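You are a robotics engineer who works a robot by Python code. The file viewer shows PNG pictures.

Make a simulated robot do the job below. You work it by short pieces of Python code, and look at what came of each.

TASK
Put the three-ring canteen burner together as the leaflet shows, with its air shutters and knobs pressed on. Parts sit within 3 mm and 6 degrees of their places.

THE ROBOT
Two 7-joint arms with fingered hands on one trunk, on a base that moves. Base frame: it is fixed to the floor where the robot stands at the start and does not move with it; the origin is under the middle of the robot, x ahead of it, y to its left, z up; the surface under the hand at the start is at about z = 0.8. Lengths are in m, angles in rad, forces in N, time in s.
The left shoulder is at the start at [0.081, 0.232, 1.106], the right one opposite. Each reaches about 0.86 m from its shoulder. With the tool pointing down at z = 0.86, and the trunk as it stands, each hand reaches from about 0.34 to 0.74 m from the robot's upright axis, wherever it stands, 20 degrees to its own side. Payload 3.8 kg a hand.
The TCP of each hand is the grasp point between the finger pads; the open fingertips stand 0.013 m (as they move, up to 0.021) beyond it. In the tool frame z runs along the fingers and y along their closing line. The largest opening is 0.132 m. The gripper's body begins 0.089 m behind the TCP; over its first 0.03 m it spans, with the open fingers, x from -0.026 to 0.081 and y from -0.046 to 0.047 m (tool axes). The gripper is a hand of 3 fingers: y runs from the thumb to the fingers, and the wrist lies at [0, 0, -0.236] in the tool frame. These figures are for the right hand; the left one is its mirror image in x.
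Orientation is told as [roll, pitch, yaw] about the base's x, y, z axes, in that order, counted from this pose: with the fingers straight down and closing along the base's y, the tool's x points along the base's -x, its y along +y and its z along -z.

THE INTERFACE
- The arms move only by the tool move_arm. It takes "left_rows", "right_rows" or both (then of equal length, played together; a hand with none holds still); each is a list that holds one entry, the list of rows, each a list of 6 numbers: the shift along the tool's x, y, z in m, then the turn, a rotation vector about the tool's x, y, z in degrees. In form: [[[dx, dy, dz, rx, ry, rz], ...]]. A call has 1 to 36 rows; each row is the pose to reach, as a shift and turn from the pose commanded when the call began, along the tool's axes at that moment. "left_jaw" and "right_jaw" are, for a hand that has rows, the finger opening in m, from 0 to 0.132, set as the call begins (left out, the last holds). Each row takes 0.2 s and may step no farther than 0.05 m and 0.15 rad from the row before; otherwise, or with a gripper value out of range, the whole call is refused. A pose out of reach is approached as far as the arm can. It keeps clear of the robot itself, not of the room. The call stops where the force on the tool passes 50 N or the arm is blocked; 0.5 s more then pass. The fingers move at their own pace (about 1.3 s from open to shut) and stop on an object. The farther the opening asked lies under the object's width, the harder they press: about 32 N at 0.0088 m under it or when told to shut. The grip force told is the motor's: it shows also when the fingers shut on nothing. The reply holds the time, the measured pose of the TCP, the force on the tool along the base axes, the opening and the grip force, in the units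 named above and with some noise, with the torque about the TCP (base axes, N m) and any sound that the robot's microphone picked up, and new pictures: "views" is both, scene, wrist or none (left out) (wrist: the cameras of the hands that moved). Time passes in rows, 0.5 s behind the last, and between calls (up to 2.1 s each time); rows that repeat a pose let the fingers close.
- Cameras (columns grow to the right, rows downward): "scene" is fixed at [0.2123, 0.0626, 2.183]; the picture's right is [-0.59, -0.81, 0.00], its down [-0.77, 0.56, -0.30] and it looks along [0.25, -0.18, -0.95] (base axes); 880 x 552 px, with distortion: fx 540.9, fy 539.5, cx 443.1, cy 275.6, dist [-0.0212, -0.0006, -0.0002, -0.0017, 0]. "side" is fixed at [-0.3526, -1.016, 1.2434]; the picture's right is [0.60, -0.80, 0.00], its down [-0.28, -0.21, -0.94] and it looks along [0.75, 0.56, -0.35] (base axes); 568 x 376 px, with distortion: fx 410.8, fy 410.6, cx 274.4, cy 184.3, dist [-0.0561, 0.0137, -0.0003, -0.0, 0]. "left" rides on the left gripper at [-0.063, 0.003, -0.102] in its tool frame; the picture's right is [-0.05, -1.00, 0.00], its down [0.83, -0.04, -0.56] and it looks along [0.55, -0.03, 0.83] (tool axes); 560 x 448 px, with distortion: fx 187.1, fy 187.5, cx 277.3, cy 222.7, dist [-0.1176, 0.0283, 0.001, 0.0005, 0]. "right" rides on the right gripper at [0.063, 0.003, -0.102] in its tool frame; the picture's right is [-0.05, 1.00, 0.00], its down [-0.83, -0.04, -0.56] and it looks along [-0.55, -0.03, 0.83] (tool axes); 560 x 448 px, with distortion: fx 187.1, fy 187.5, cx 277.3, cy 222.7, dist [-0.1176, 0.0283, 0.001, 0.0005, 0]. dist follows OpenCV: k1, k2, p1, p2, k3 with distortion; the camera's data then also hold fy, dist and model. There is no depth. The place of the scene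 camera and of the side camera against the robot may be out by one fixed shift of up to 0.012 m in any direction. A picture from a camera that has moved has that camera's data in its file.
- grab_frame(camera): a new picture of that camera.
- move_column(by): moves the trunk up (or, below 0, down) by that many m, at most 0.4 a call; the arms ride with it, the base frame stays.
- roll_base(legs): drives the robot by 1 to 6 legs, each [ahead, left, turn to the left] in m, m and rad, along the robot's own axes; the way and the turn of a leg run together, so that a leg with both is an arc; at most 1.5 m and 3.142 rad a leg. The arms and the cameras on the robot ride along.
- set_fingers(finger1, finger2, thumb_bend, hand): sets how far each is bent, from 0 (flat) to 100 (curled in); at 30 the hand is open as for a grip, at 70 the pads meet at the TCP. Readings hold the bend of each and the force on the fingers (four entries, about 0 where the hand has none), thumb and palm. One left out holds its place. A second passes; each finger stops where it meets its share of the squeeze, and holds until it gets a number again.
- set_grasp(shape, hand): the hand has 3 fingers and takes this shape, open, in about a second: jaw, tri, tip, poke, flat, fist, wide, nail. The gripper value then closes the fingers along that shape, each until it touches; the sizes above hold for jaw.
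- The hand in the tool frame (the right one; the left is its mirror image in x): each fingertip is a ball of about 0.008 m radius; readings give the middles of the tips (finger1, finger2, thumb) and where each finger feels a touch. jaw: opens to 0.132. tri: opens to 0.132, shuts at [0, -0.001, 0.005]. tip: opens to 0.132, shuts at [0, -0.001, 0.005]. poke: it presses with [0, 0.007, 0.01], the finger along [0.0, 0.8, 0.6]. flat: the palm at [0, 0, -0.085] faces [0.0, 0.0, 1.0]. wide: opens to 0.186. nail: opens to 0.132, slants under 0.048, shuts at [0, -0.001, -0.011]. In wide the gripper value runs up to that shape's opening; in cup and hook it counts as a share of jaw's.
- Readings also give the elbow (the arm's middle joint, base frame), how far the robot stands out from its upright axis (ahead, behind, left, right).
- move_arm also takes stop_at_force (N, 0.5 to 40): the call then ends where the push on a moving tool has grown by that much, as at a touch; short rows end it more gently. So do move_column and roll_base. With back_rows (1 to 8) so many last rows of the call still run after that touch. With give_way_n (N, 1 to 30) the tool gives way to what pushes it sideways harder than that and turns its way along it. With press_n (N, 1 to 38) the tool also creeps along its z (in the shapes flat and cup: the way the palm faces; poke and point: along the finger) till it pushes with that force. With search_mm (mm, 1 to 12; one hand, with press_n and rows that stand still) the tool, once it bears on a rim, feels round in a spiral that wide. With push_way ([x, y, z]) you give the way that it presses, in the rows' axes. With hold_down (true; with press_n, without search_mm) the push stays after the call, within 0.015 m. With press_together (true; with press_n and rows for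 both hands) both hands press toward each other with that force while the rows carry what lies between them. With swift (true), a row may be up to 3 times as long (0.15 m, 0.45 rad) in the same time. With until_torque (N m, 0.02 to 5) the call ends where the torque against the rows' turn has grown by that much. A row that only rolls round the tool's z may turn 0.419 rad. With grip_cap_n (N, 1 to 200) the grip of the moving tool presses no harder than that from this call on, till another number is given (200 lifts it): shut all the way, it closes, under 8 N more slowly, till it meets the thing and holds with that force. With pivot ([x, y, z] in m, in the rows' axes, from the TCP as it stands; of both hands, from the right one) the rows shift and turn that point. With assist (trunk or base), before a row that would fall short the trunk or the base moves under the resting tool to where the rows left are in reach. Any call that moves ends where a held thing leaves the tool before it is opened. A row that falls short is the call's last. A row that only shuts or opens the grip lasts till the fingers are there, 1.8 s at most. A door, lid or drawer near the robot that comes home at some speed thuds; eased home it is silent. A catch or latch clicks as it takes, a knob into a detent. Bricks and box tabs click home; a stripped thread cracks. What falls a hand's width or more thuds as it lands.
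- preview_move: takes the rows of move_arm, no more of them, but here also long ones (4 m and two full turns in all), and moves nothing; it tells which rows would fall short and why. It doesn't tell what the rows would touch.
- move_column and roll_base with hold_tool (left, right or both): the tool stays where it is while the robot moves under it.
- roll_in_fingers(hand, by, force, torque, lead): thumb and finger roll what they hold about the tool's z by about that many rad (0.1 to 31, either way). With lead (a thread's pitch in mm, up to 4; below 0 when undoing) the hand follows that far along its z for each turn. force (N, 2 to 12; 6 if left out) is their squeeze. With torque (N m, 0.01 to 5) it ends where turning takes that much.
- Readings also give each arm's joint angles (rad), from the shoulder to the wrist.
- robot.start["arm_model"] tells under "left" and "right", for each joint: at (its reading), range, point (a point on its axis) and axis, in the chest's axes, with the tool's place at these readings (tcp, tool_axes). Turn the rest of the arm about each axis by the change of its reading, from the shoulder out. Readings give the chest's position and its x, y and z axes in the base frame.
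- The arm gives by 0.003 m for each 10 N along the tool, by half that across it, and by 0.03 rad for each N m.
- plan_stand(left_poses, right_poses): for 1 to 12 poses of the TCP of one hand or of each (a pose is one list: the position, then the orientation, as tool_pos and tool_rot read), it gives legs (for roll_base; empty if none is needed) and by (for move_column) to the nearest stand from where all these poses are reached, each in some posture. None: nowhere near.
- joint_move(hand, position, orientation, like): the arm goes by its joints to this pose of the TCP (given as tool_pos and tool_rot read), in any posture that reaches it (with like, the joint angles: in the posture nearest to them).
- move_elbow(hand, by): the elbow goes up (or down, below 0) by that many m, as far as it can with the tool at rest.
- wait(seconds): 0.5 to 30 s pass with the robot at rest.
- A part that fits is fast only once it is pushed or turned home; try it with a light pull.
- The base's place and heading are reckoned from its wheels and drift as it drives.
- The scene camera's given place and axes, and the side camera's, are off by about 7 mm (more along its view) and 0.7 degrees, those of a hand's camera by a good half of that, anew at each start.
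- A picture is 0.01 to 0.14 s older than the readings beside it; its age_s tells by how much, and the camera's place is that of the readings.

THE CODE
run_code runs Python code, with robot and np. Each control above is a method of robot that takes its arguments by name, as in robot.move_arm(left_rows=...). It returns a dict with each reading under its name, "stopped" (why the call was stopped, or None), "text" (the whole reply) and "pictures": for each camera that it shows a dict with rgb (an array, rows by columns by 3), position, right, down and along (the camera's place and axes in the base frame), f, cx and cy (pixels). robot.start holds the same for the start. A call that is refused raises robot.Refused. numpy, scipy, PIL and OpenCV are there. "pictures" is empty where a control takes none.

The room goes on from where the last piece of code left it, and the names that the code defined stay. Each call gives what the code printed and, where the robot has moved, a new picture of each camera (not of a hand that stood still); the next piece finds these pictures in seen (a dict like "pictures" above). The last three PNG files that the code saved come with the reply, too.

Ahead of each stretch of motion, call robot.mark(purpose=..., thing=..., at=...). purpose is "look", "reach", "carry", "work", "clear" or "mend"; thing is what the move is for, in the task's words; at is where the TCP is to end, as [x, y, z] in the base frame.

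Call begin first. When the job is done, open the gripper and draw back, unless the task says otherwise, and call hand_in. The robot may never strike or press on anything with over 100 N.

Request:
begin()

```text
The code runs in /workdir/runs/start0.
time_s: 0.0
left_tool_pos: [0.3036, -0.0165, 1.1406]
left_tool_rot: [0.0, 0.0, -0.001]
left_wrist_force: [-0.3, 0.8, 0.1]
left_moment: [-0.01, 0.02, 0.01]
left_width: 0.1319
left_grip_force: 0.1
left_shape: jaw
left_bend: [30.0, 30.0, 30.0]
left_finger forces: [0.0, 0.0, 0.0, 0.0, 0.0, 0.1]
left_fingertips: [[-0.0124, 0.0739, 0.0045], [0.0126, 0.0748, 0.005], [0.0011, -0.075, 0.0037]]
left_joint angles: [2.489, 0.726, -1.009, 1.815, -0.922, 1.845, 0.26]
left_elbow: [0.353, 0.2645, 1.2793]
right_tool_pos: [0.3549, -0.5026, 1.1398]
right_tool_rot: [0.0, 0.002, -0.001]
right_wrist_force: [-0.3, -0.6, 0.2]
right_moment: [0.0, 0.01, 0.0]
right_width: 0.1319
right_grip_force: 0.2
right_shape: jaw
right_bend: [30.0, 30.0, 30.0]
right_finger forces: [0.0, 0.0, 0.0, 0.0, 0.0, 0.0]
right_fingertips: [[0.012, 0.0742, 0.0041], [-0.0116, 0.0747, 0.0047], [0.0003, -0.0748, 0.0039]]
right_joint angles: [0.867, 2.402, -0.333, 1.538, -0.819, 1.752, 1.546]
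right_elbow: [0.0685, -0.4752, 1.3015]
trunk travel left (down, up): [-0.389, 0.093]
robot x, y, heading: [-0.0031, -0.0041, 0.004]
stands out: [0.427, 0.28, 0.326, 0.589]
chest position: [0.0381, -0.0002, 1.0895]
chest axes: [[0.9044, 0.0, -0.4266], [0.0, 1.0, 0.0], [0.4266, 0.0, 0.9044]]
at 0 s; pictures: scene, right, left, side
```

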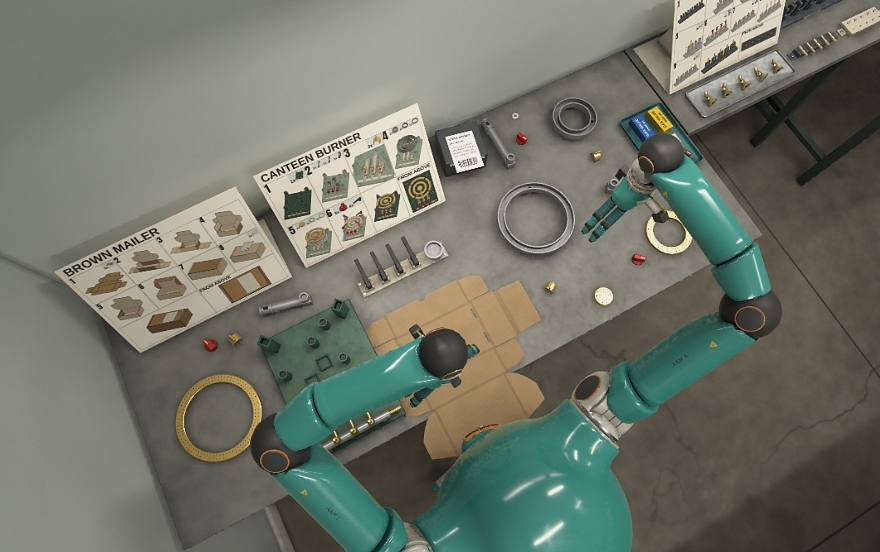

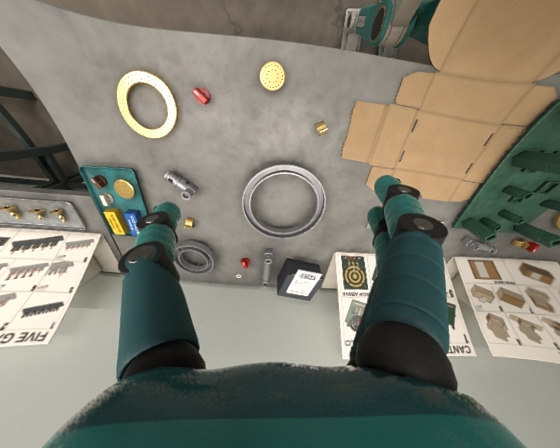

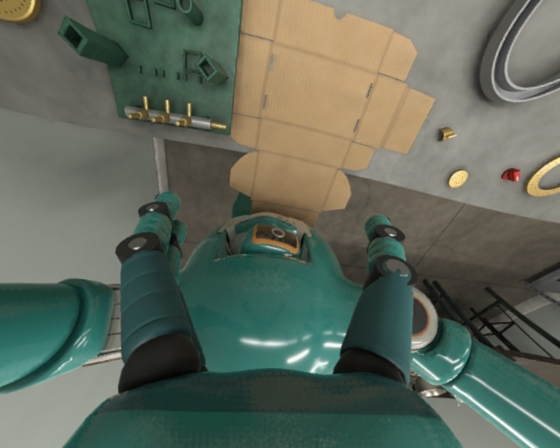

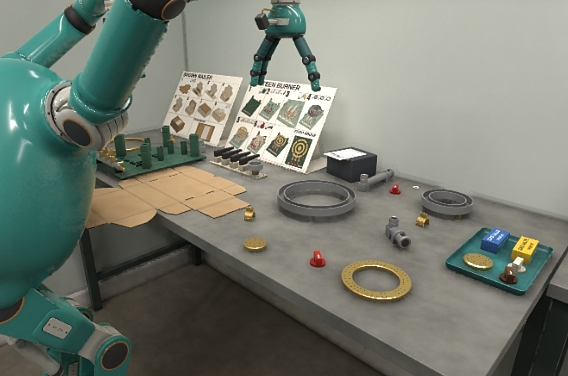

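```python
from PIL import Image
import cv2, os
print(os.getcwd(), os.listdir('.'))
S=robot.start
print(S.keys())
for k,v in S['pictures'].items():
    print(k,{a:(b if a!='rgb' else b.shape) for a,b in v.items()})
def crop(img,box,s,name):
    im=Image.fromarray(img).crop(box); im=im.resize((int(im.width*s),int(im.height*s)),Image.LANCZOS); im.save(name); return im
sc=S['pictures']['scene']['rgb']
crop(sc,(245,95,455,275),6,'a.png')
crop(sc,(160,270,420,480),5,'b.png')
crop(sc,(460,80,720,320),5,'c.png')
print(S['arm_model'])
```

```text
/workdir/runs/start0 ['now.json', '.link', '.new', '.mark', '.shown', 'printed.txt', 'pics']
dict_keys(['stopped', 'text', 'time_s', 'left_tool_pos', 'left_tool_rot', 'left_wrist_force', 'left_moment', 'left_width', 'left_grip_force', 'left_shape', 'left_bend', 'left_finger forces', 'left_fingertips', 'left_joint angles', 'left_elbow', 'right_tool_pos', 'right_tool_rot', 'right_wrist_force', 'right_moment', 'right_width', 'right_grip_force', 'right_shape', 'right_bend', 'right_finger forces', 'right_fingertips', 'right_joint angles', 'right_elbow', 'trunk travel left (down, up)', 'robot x, y, heading', 'stands out', 'chest position', 'chest axes', 'pictures', 'arm_model'])
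scene {'position': array([0.2123, 0.0626, 2.183 ]), 'right': array([-0.5873, -0.8094,  0.    ]), 'down': array([-0.7712,  0.5596, -0.3036]), 'along': array([ 0.2457, -0.1783, -0.9528]), 'f': 540.9, 'cx': 443.1, 'cy': 275.6, 'fy': 539.5, 'dist': array([-0.0212, -0.0006, -0.0002, -0.0017,  0.    ]), 'model': 'radial', 'age_s': 0.082, 'rgb': (552, 880, 3)}
right {'position': array([ 0.2921, -0.4999,  1.2422]), 'right': array([ 0.0513,  0.9986, -0.0016]), 'down': array([ 0.8304, -0.0417,  0.5556]), 'along': array([ 0.5548, -0.0298, -0.8314]), 'f': 187.1, 'cx': 277.3, 'cy': 222.7, 'fy': 187.5, 'dist': array([-0.1176,  0.0283,  0.001 ,  0.0005,  0.    ]), 'model': 'radial', 'age_s': 0.035, 'rgb': (448, 560, 3)}
left {'position': array([ 0.3656, -0.0118,  1.2434]), 'right': array([ 5.260e-02, -9.986e-01, -9.000e-04]), 'down': array([-0.8305, -0.0443,  0.5553]), 'along': array([-0.5545, -0.0285, -0.8317]), 'f': 187.1, 'cx': 277.3, 'cy': 222.7, 'fy': 187.5, 'dist': array([-0.1176,  0.0283,  0.001 ,  0.0005,  0.    ]), 'model': 'radial', 'age_s': 0.022, 'rgb': (448, 560, 3)}
side {'position': array([-0.3526, -1.016 ,  1.2434]), 'right': array([ 0.5954, -0.8034,  0.    ]), 'down': array([-0.2812, -0.2084, -0.9367]), 'along': array([ 0.7526,  0.5578, -0.35  ]), 'f': 410.8, 'cx': 274.4, 'cy': 184.3, 'fy': 410.6, 'dist': array([-0.0561,  0.0137, -0.0003, -0.    ,  0.    ]), 'model': 'radial', 'age_s': 0.08, 'rgb': (376, 568, 3)}
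{'left': {'at': [2.48901, 0.72571, -1.0088, 1.81549, -0.92066, 1.84411, 0.25988], 'range': [[-1.15192, 2.96706], [-0.40143, 2.56563], [-2.56563, 2.56563], [0.03491, 2.51327], [-2.86234, 2.86234], [-2.00713, 2.00713], [-3.00197, 3.00197]], 'point': [[0.02, 0.1739, 0.0], [0.0324, 0.2321, 0.035], [0.0859, 0.2496, 0.1136], [0.2044, 0.2633, 0.3074], [0.1865, 0.1733, 0.3465], [0.118, -0.015, 0.3747], [0.1414, -0.015, 0.325]], 'axis': [[0.0, -0.9553, -0.2955], [-0.7945, -0.1795, 0.5801], [-0.553, -0.1807, -0.8133], [0.806, -0.3634, -0.4673], [0.3388, 0.9305, -0.1392], [0.8742, -0.2566, 0.4122], [-0.4264, 0.0004, 0.9046]], 'slides': [False, False, False, False, False, False, False], 'tcp': [0.2187, -0.0151, 0.1609], 'tool_axes': [[-0.9046, -0.0003, -0.4264], [-0.0001, 1.0, -0.0005], [0.4264, -0.0004, -0.9046]]}, 'right': {'at': [0.86813, 2.40175, -0.33318, 1.53694, -0.81821, 1.75196, 1.54689], 'range': [[-1.15192, 2.96706], [-0.40143, 2.56563], [-2.56563, 2.56563], [0.03491, 2.51327], [-2.86234, 2.86234], [-2.00713, 2.00713], [-3.00197, 3.00197]], 'point': [[0.02, -0.1739, 0.0], [0.0356, -0.2408, 0.0069], [-0.0018, -0.3111, 0.0618], [-0.0646, -0.4752, 0.2065], [0.0006, -0.4989, 0.2782], [0.165, -0.5037, 0.3961], [0.1884, -0.5037, 0.3464]], 'axis': [[0.0, -0.9553, 0.2955], [-0.6463, -0.2255, -0.729], [-0.3864, -0.7271, 0.5675], [-0.4104, 0.6865, 0.6002], [0.8125, -0.0236, 0.5825], [0.0218, 0.9997, 0.0102], [0.4268, -0.0001, -0.9044]], 'slides': [False, False, False, False, False, False, False], 'tcp': [0.2658, -0.5037, 0.1824], 'tool_axes': [[-0.9044, 0.0001, -0.4268], [0.0002, 1.0, 0.0], [0.4268, -0.0001, -0.9044]]}}
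at 0 s; pictures: a.png, b.png, c.png
```

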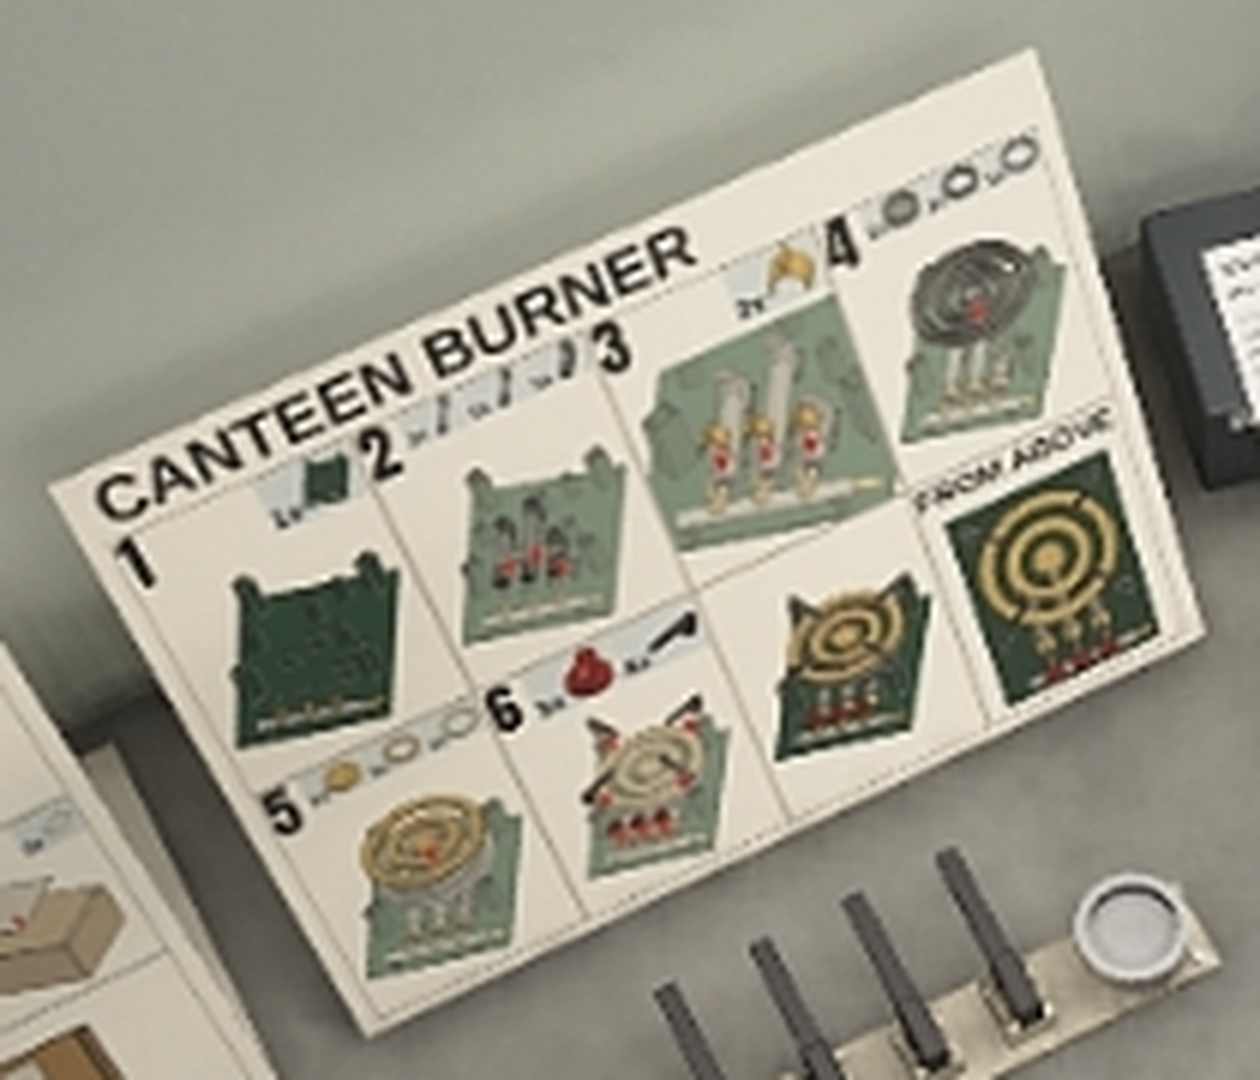

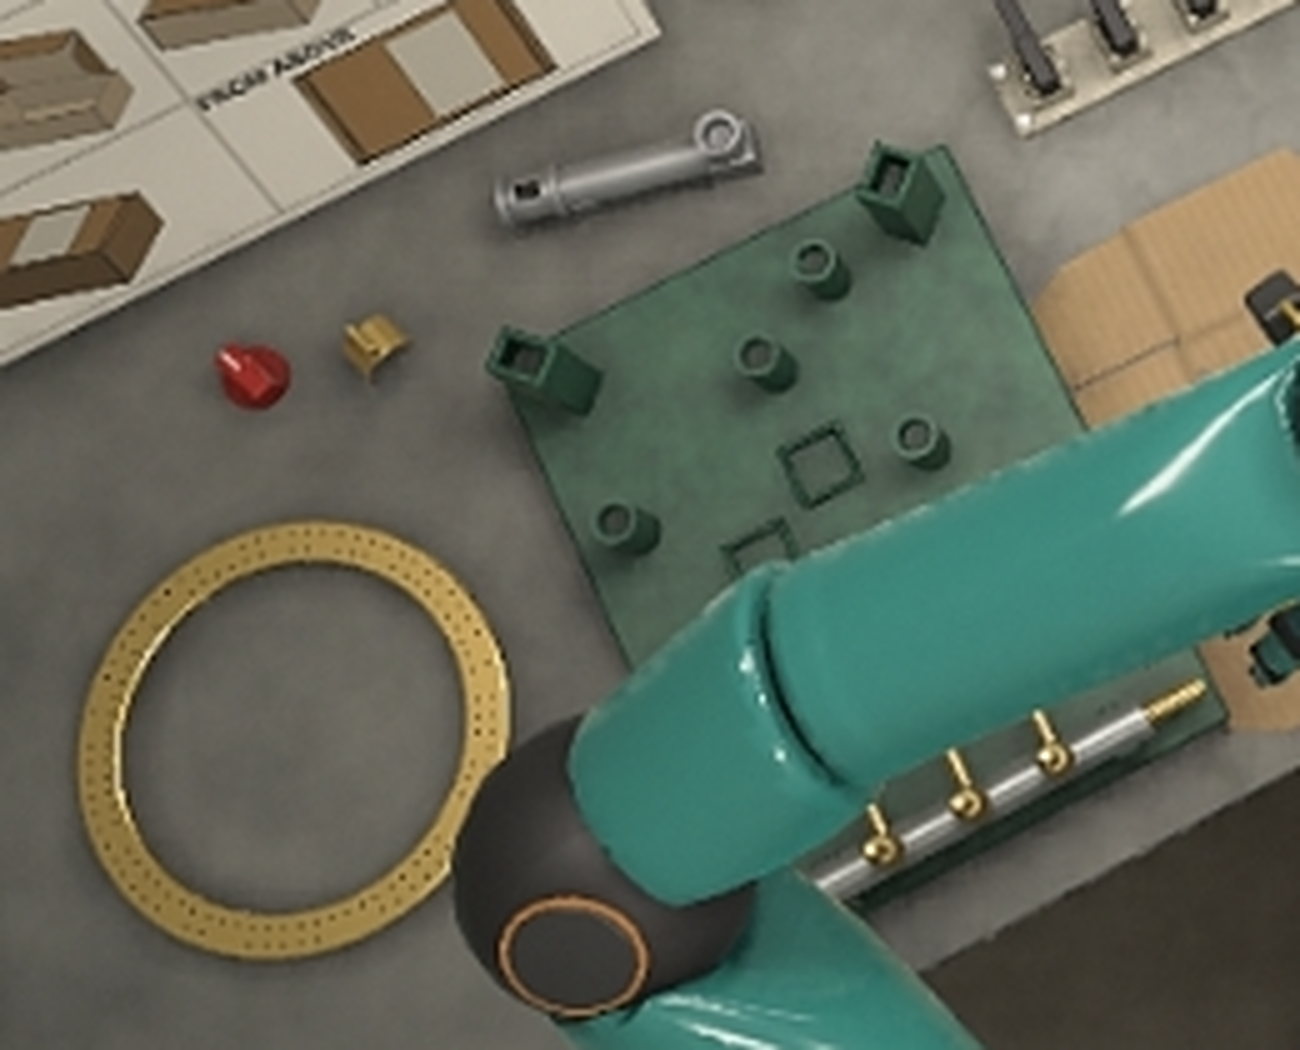

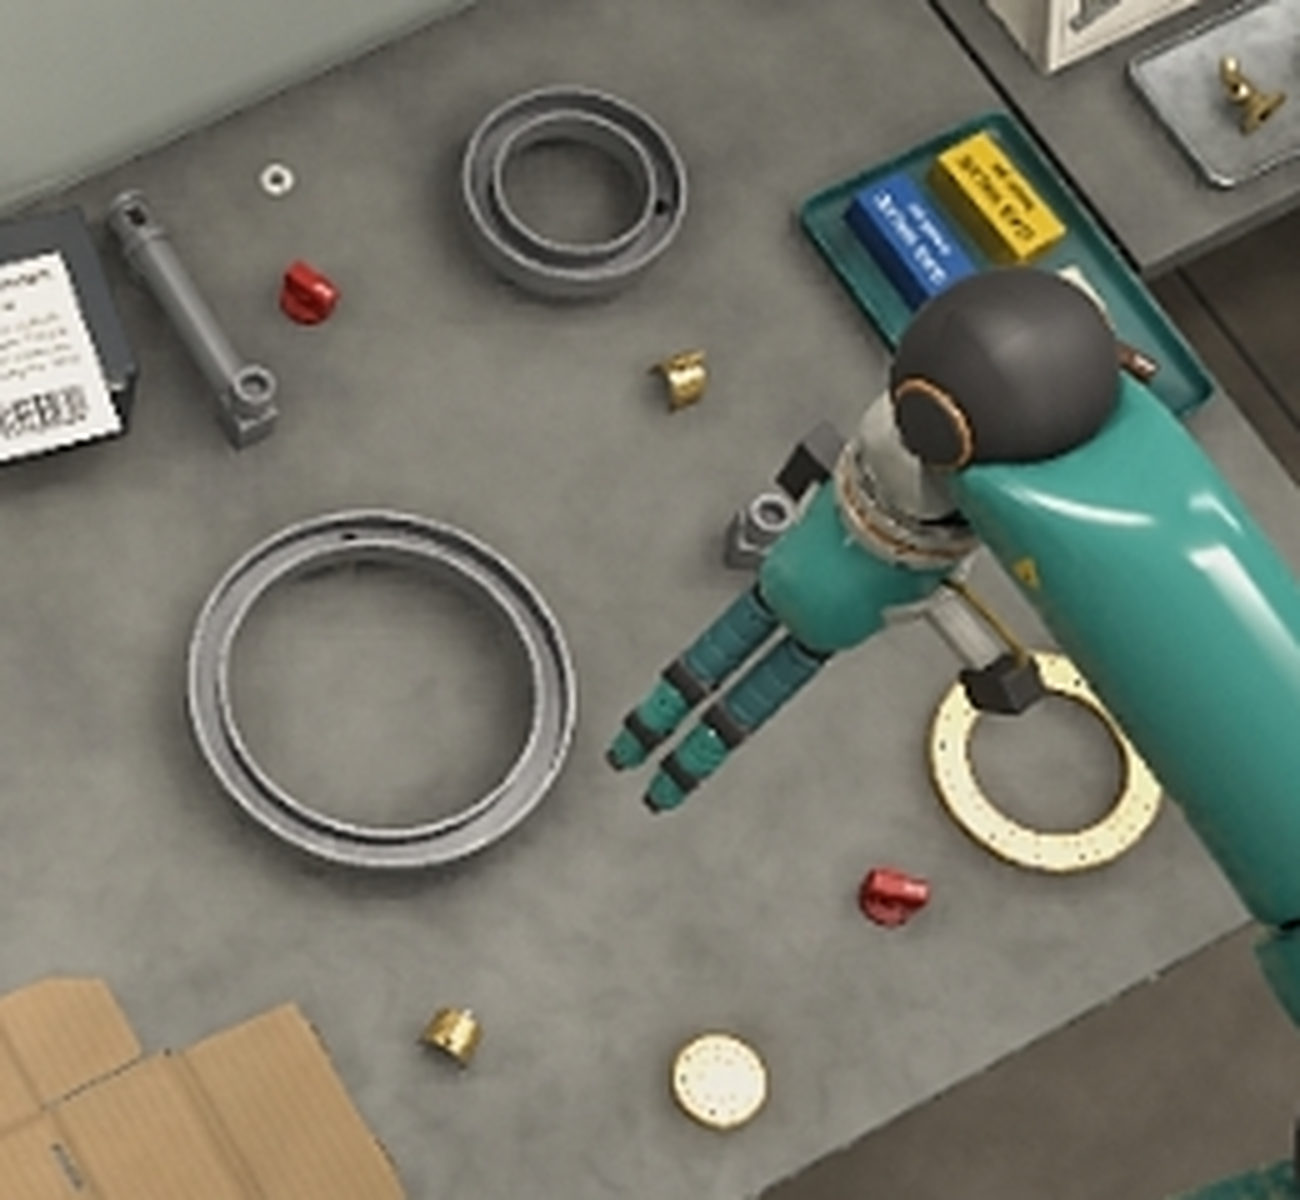

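```python
import time
def avg(cam,n=8):
    ps=[]
    for i in range(n):
        r=robot.grab_frame(camera=cam)
        ps.append(r['pictures'][cam])
    p=dict(ps[-1]); p['rgb']=np.clip(np.mean([q['rgb'].astype(float) for q in ps],0)+.5,0,255).astype(np.uint8)
    return p
t=time.time()
P0={c:avg(c,8) for c in ['scene','side','left','right']}
print(time.time()-t)
r=robot.grab_frame(camera='scene'); print(r['text'])
crop(P0['side']['rgb'],(80,60,340,200),6,'a.png')
crop(P0['side']['rgb'],(230,130,560,310),5,'b.png')
crop(P0['left']['rgb'],(40,0,260,150),7,'c.png')
```

```text
13.025370359420776
taken
at 0 s; pictures: a.png, b.png, c.png
```

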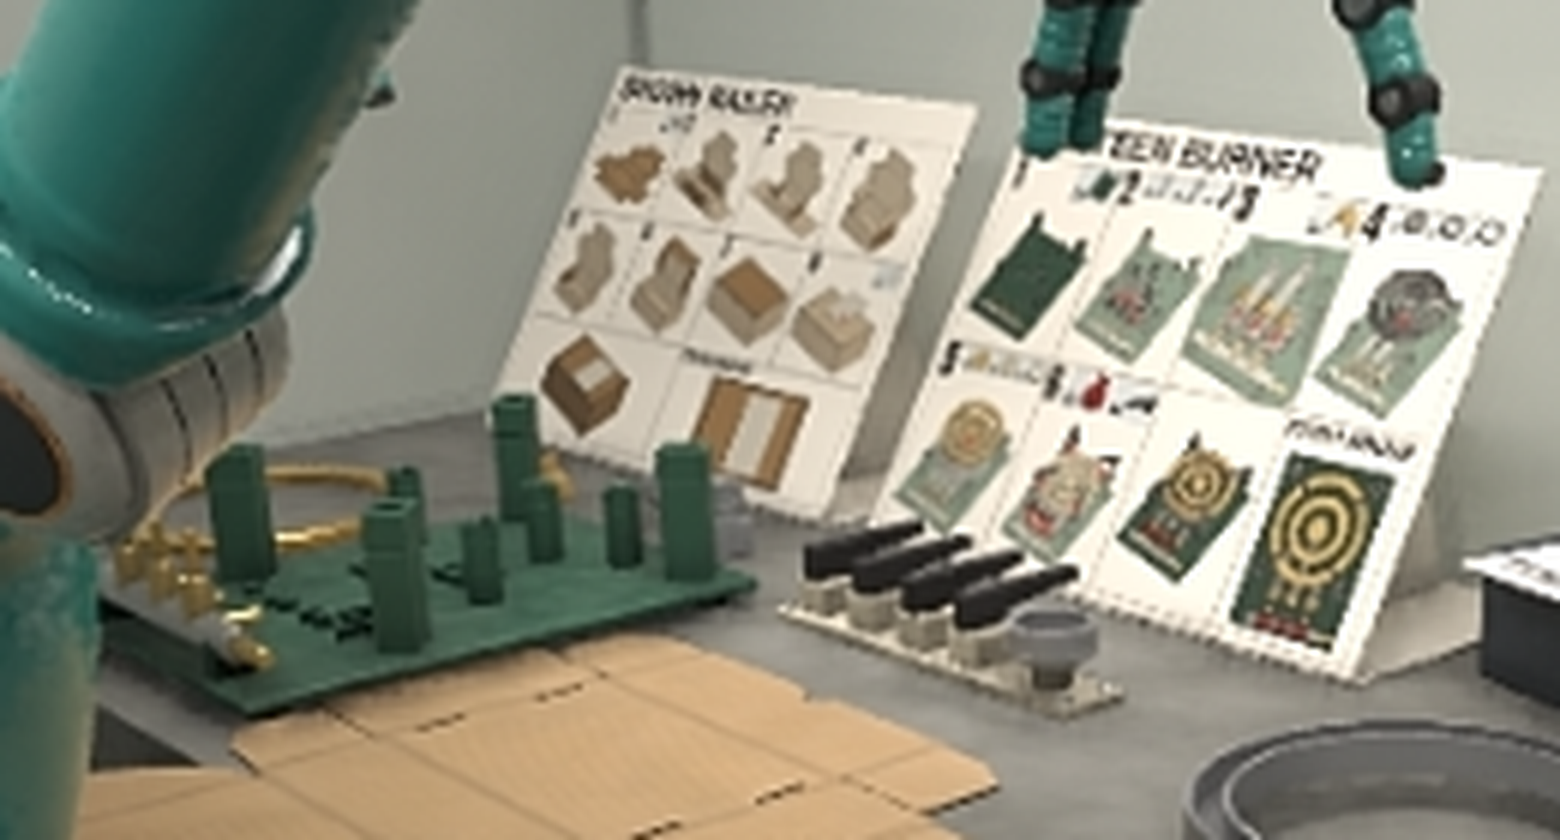

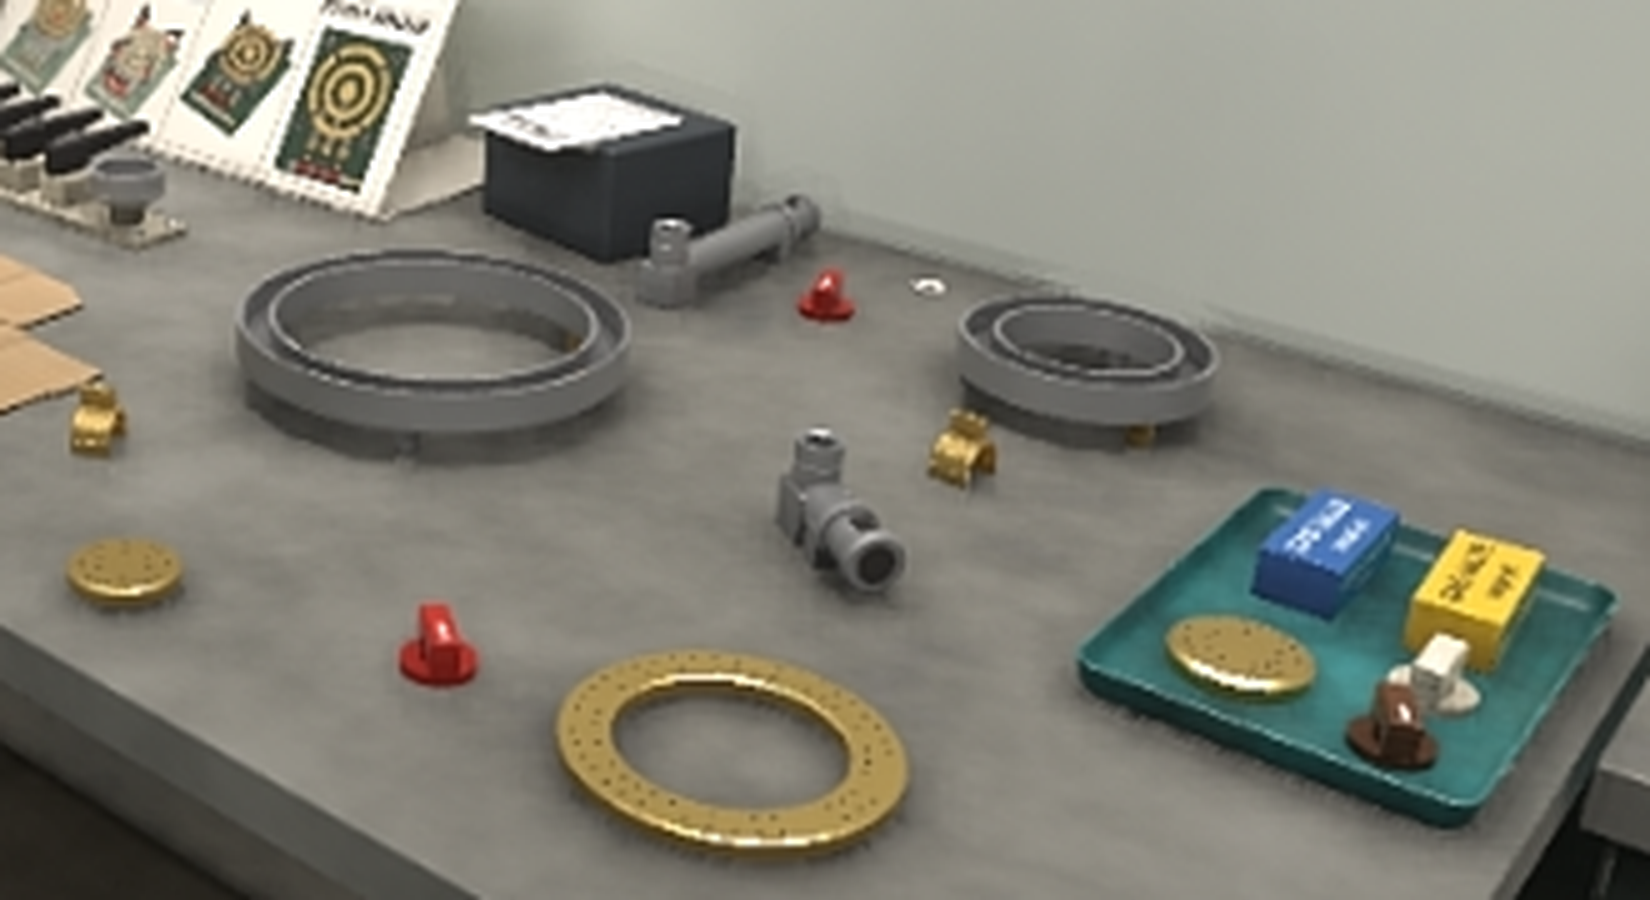

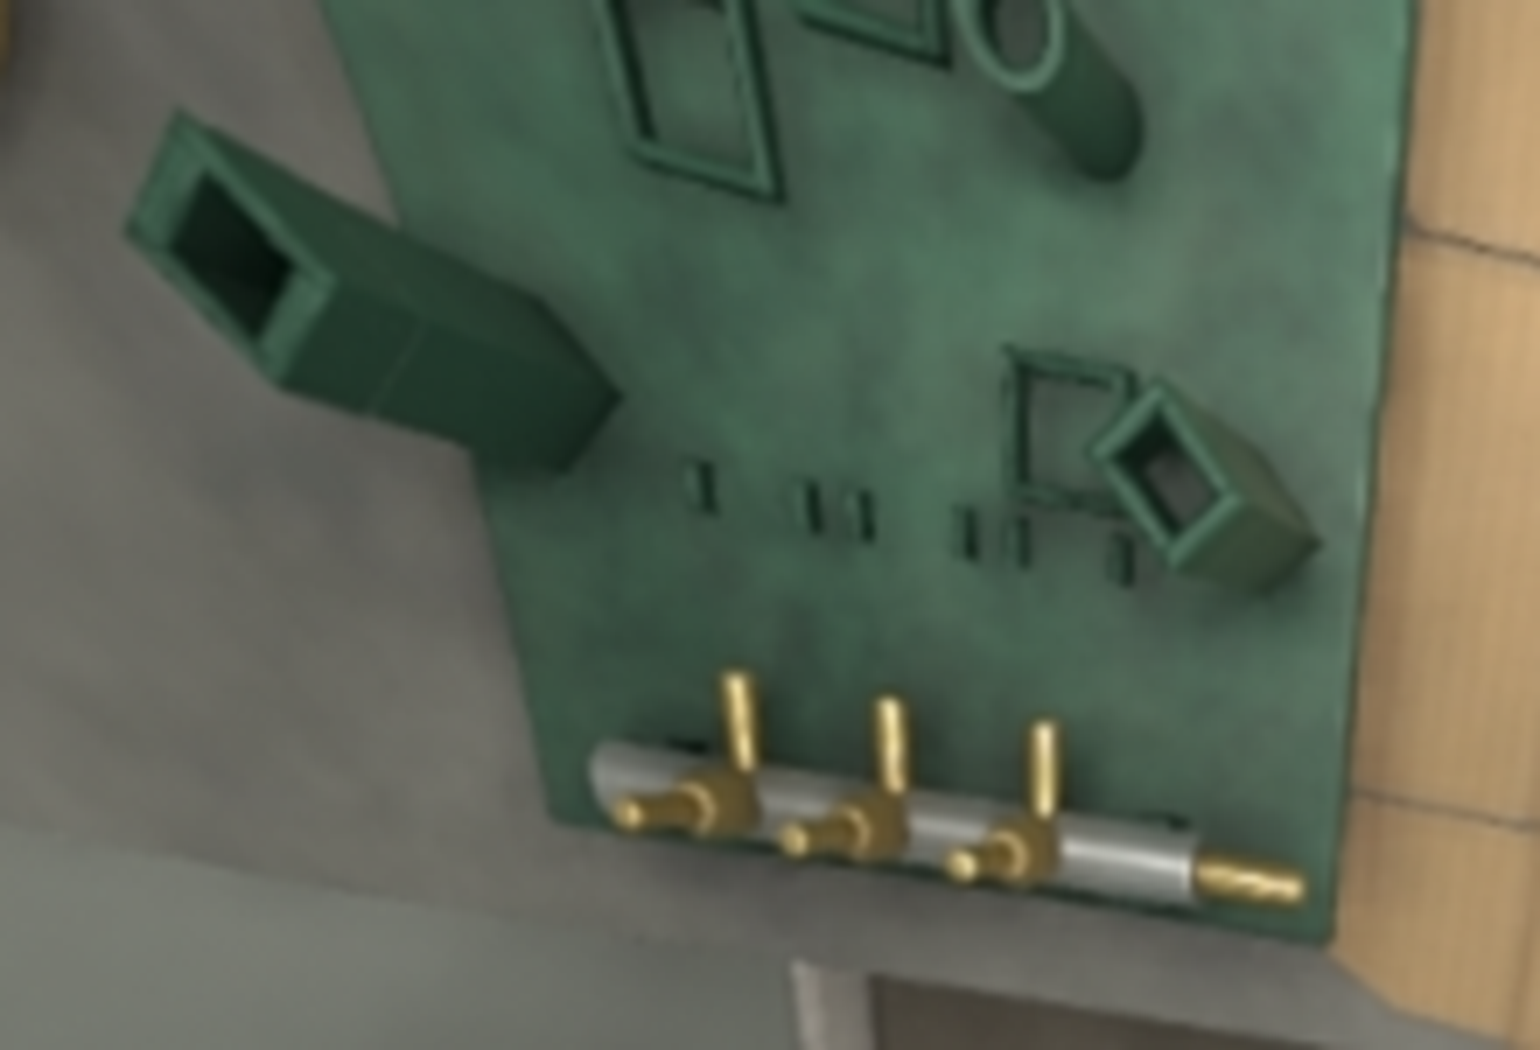

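```python
lib=r'''
import numpy as np, cv2, pickle
from PIL import Image, ImageDraw
from scipy.spatial.transform import Rotation as Ro
from scipy.optimize import least_squares
np.set_printoptions(precision=4,suppress=True,linewidth=170)
def Rc(p):
    R=np.array([p['right'],p['down'],p['along']],float)
    u,s,vt=np.linalg.svd(R); return u@vt
def proj(p,X):
    X=np.asarray(X,float); c=(X-p['position'])@Rc(p).T
    z=np.maximum(c[...,2],1e-4); x=c[...,0]/z; y=c[...,1]/z
    k1,k2,p1,p2,k3=p['dist']; r2=x*x+y*y; d=1+k1*r2+k2*r2*r2+k3*r2**3
    xd=x*d+2*p1*x*y+p2*(r2+2*x*x); yd=y*d+p1*(r2+2*y*y)+2*p2*x*y
    return np.stack([p['f']*xd+p['cx'],p['fy']*yd+p['cy']],-1)
def ray(p,uv):
    uv=np.asarray(uv,float); xd=(uv[...,0]-p['cx'])/p['f']; yd=(uv[...,1]-p['cy'])/p['fy']
    x=xd.copy(); y=yd.copy(); k1,k2,p1,p2,k3=p['dist']
    for i in range(60):
        r2=x*x+y*y; d=1+k1*r2+k2*r2*r2+k3*r2**3
        x,y=(xd-2*p1*x*y-p2*(r2+2*x*x))/d,(yd-p1*(r2+2*y*y)-2*p2*x*y)/d
    v=np.stack([x,y,np.ones_like(x)],-1)@Rc(p); return v/np.linalg.norm(v,axis=-1,keepdims=True)
def onz(p,uv,z):
    v=ray(p,uv); t=(z-p['position'][2])/v[...,2]; return p['position']+v*np.asarray(t)[...,None]
def tri(obs):
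    A=np.zeros((3,3)); b=np.zeros(3)
    for p,uv in obs:
        v=ray(p,uv); M=np.eye(3)-np.outer(v,v); A+=M; b+=M@p['position']
    X=np.linalg.solve(A,b)
    X=least_squares(lambda X:np.concatenate([proj(p,X)-uv for p,uv in obs]),X).x
    return X,[np.round(proj(p,X)-uv,2) for p,uv in obs]
def plane_view(p,o,ur,ud,w,h,res):
    j,i=np.meshgrid(np.arange(w),np.arange(h))
    X=np.asarray(o)+((j-w/2)*res)[...,None]*np.asarray(ur)+((i-h/2)*res)[...,None]*np.asarray(ud)
    uv=proj(p,X).astype(np.float32)
    c=(X-p['position'])@Rc(p).T
    bad=(c[...,2]<0.005)|(np.hypot(c[...,0],c[...,1])>2.6*c[...,2])
    uv[bad]=-100
    return cv2.remap(p['rgb'],uv[...,0],uv[...,1],cv2.INTER_CUBIC)
def gam(a,g): return (255*(np.asarray(a)/255.)**g).astype(np.uint8)
def ortho(p,c,z,sx,sy,res,grid=None,name=None,yaw=0,g=1.,pts=None,rel=False):
    # up = +x (turned by yaw), left = +y
    w=int(sy/res); h=int(sx/res); ex=np.array([np.cos(yaw),np.sin(yaw),0]); ey=np.array([-np.sin(yaw),np.cos(yaw),0])
    im=Image.fromarray(gam(plane_view(p,[c[0],c[1],z],-ey,-ex,w,h,res),g))
    d=ImageDraw.Draw(im,'RGBA')
    if grid:
        c0=(0,0) if (yaw!=0 or rel) else c
        for x in np.arange(np.ceil((c0[0]-sx/2)/grid),np.floor((c0[0]+sx/2)/grid)+1)*grid:
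            v=h/2-(x-c0[0])/res; d.line([(0,v),(w,v)],fill=(0,255,255,70)); d.text((2,v+1),'%.3f'%x,fill=(255,255,0,255))
        for y in np.arange(np.ceil((c0[1]-sy/2)/grid),np.floor((c0[1]+sy/2)/grid)+1)*grid:
            u=w/2-(y-c0[1])/res; d.line([(u,0),(u,h)],fill=(0,255,255,70)); d.text((u+2,2),'%.3f'%y,fill=(255,255,0,255))
    if name: im.save(name)
    return im
def zoom(p,box,s,name=None,g=1.,step=10,lines=None,pts=None):
    x0,y0,x1,y1=[int(round(b)) for b in box]
    j,i=np.meshgrid(np.arange(int((x1-x0)*s)),np.arange(int((y1-y0)*s)))
    a=cv2.remap(p['rgb'],(x0+j/s).astype(np.float32),(y0+i/s).astype(np.float32),cv2.INTER_CUBIC)
    im=Image.fromarray(gam(a,g)); d=ImageDraw.Draw(im,'RGBA')
    if step:
        for x in range(-(-x0//step)*step,x1,step): d.line([((x-x0)*s,0),((x-x0)*s,8)],fill=(255,255,0,255)); d.text(((x-x0)*s+2,8),str(x),fill=(255,255,0,255))
        for y in range(-(-y0//step)*step,y1,step): d.line([(0,(y-y0)*s),(8,(y-y0)*s)],fill=(255,255,0,255)); d.text((10,(y-y0)*s),str(y),fill=(255,255,0,255))
    for L in (lines or []):
        uv=(proj(p,np.asarray(L))-[x0,y0])*s; d.line([tuple(q) for q in uv],fill=(255,0,255,190),width=1)
    for X in (pts if pts is not None else []):
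        u,v=(proj(p,np.asarray(X))-[x0,y0])*s; d.line([(u-4,v),(u+4,v)],fill=(255,0,0,255)); d.line([(u,v-4),(u,v+4)],fill=(255,0,0,255))
    if name: im.save(name)
    return im
def hcat(ims,name=None):
    W=sum(i.width for i in ims); H=max(i.height for i in ims); o=Image.new('RGB',(W,H)); x=0
    for i in ims: o.paste(i,(x,0)); x+=i.width
    if name:o.save(name)
    return o
def vcat(ims,name=None):
    W=max(i.width for i in ims); H=sum(i.height for i in ims); o=Image.new('RGB',(W,H)); y=0
    for i in ims: o.paste(i,(0,y)); y+=i.height
    if name:o.save(name)
    return o
def circ(c,r,n=48):
    a=np.linspace(0,2*np.pi,n+1); return np.asarray(c)+r*np.stack([np.cos(a),np.sin(a),0*a],-1)
'''
open('lib.py','w').write(lib); exec(lib)
ortho(P0['scene'],(0.55,-0.15),0.8,0.8,1.6,0.001,0.05,'a.png')
ortho(P0['right'],(0.55,-0.5),0.8,0.7,0.9,0.0007,0.05,'b.png')
ortho(P0['left'],(0.35,0.0),0.8,0.5,1.1,0.0007,0.05,'c.png')
```

```text
at 0 s; pictures: a.png, b.png, c.png
```

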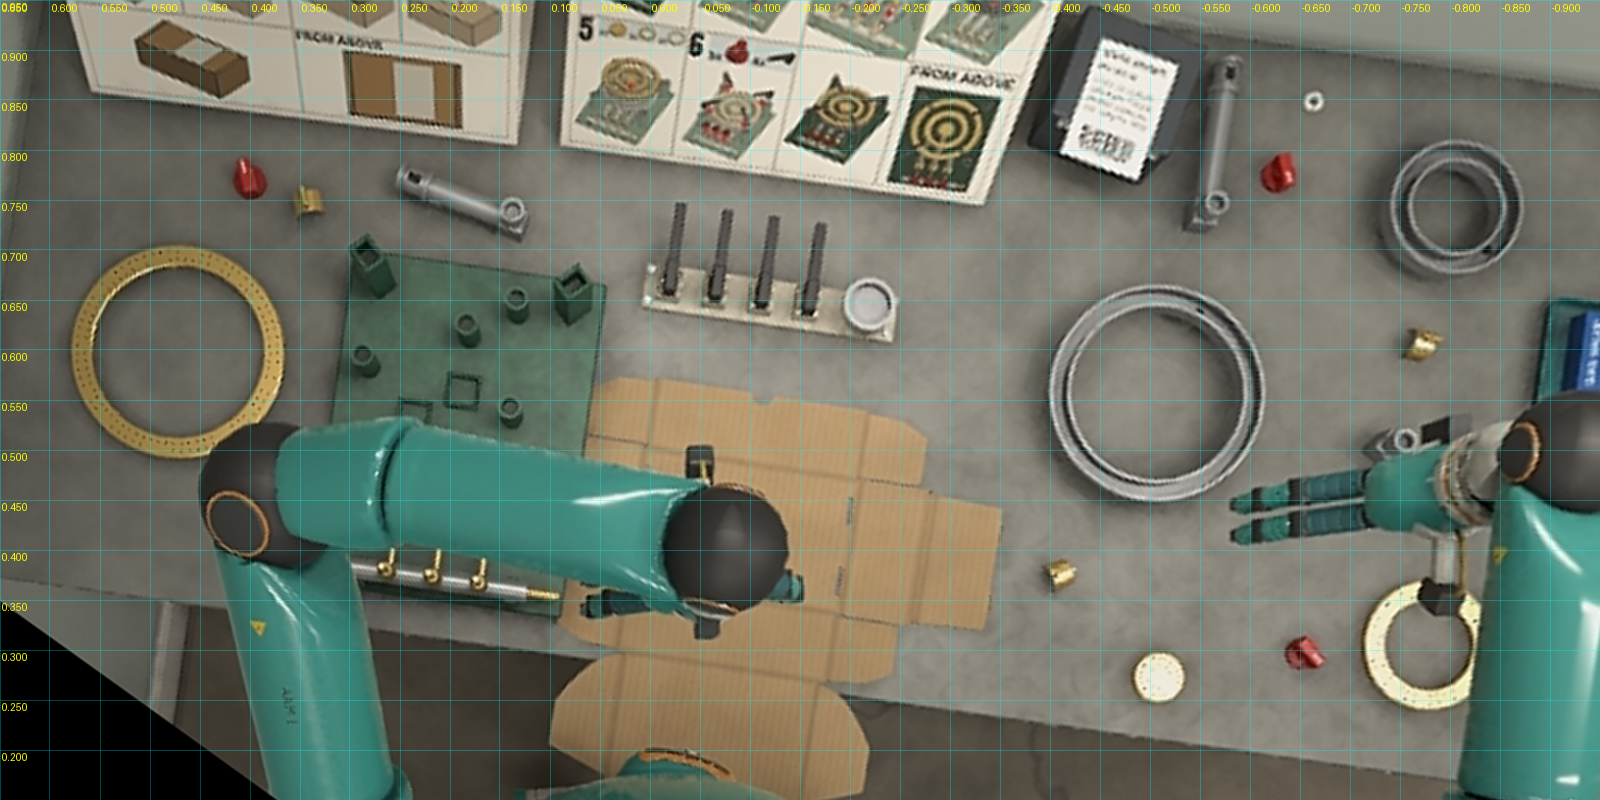

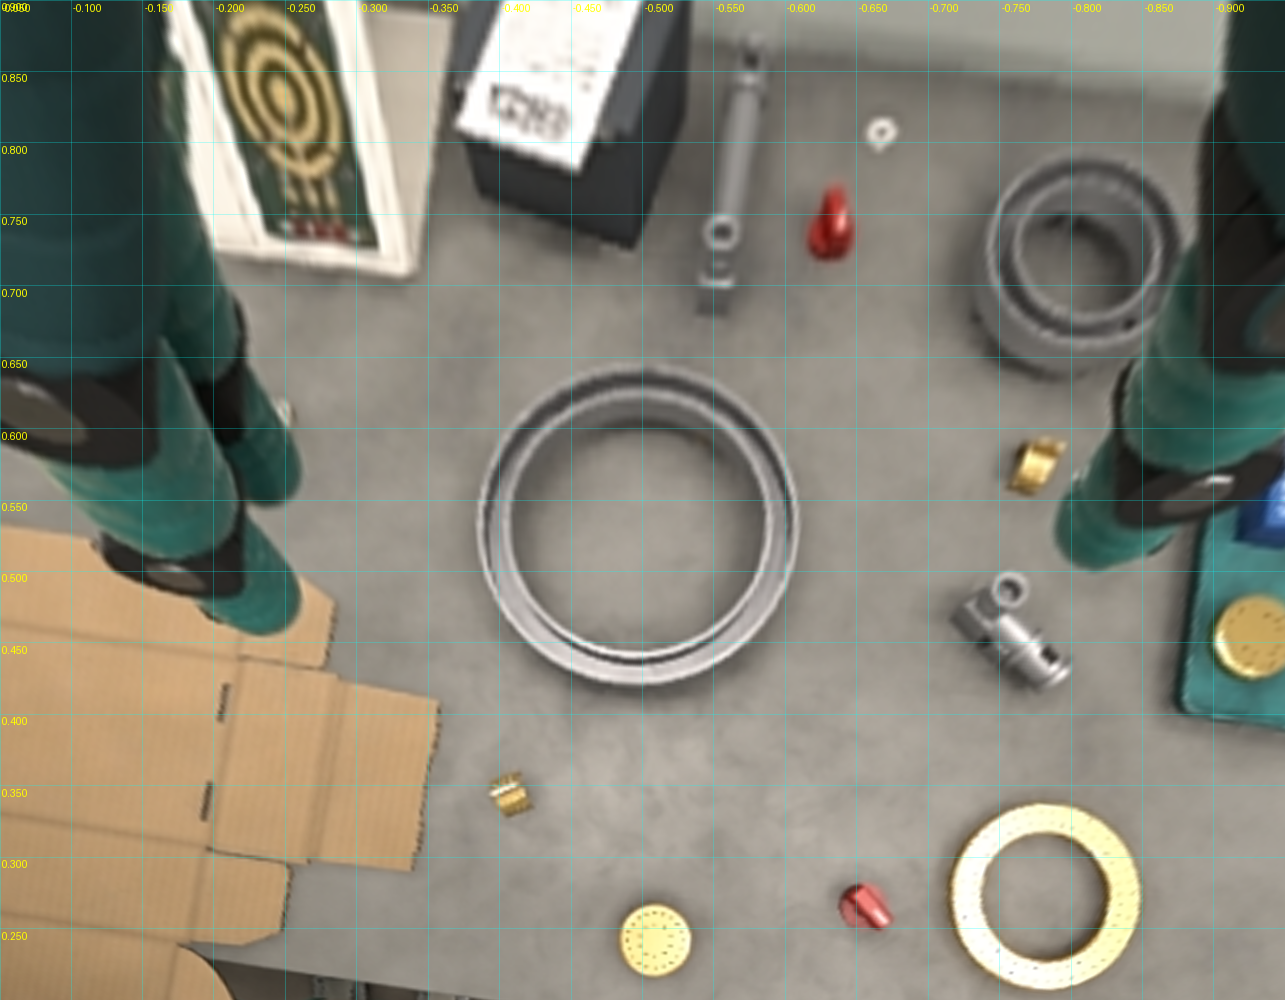

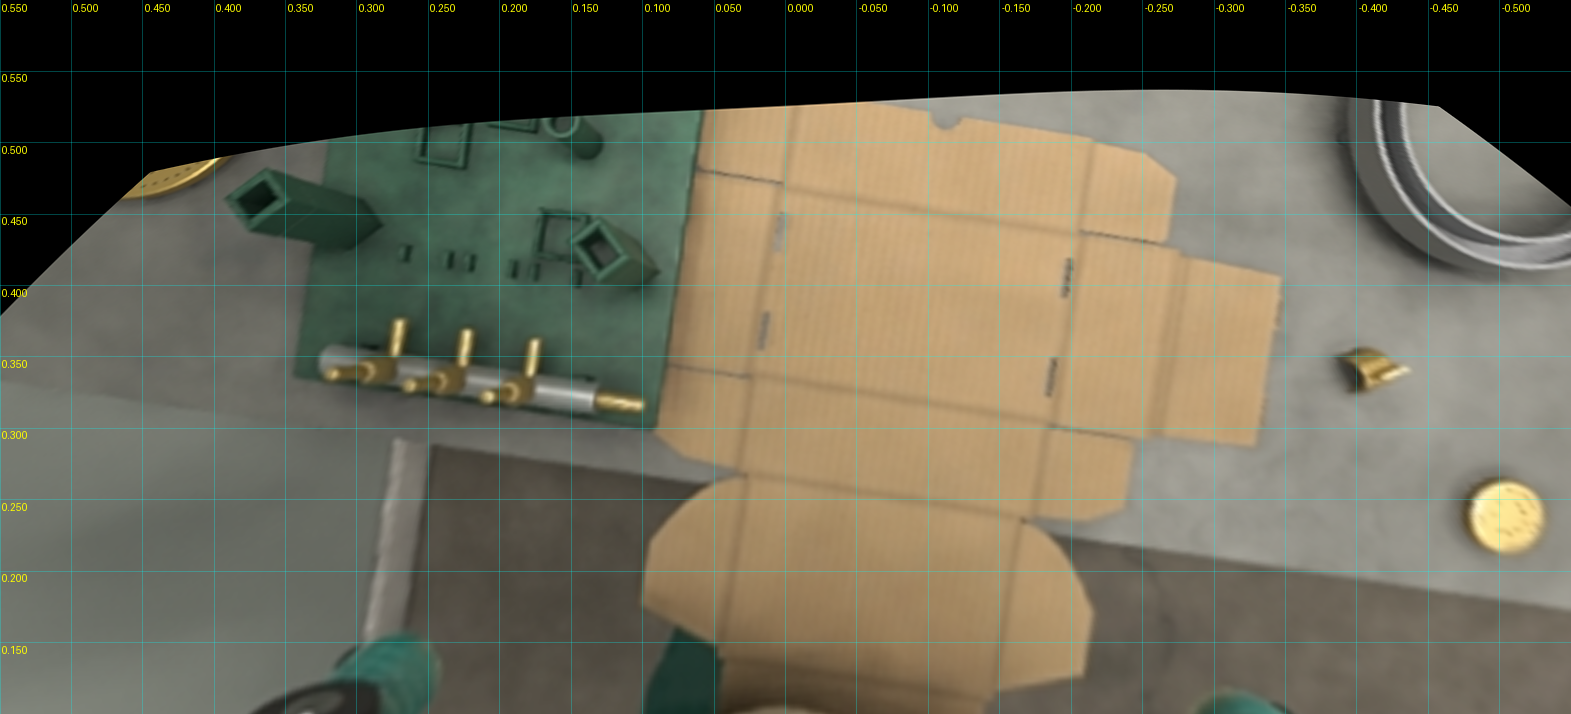

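```python
src=np.float32([[245+47/6,95+487/6],[245+1030/6,95+47/6],[245+1205/6,95+630/6],[245+370/6,95+1036/6]])-0.5
W,H=1600,1150
M=cv2.getPerspectiveTransform(src,np.float32([[0,0],[W,0],[W,H],[0,H]]))
a=cv2.warpPerspective(P0['scene']['rgb'],M,(W,H),flags=cv2.INTER_LANCZOS4)
b=cv2.GaussianBlur(a,(0,0),6); a=cv2.addWeighted(a,1.6,b,-0.6,0)
Image.fromarray(a).save('a.png')
zoom(P0['right'],(70,50,440,320),4,'b.png',step=20)
zoom(P0['scene'],(330,200,680,470),4,'c.png',step=20)
```

```text
at 0 s; pictures: a.png, b.png, c.png
```

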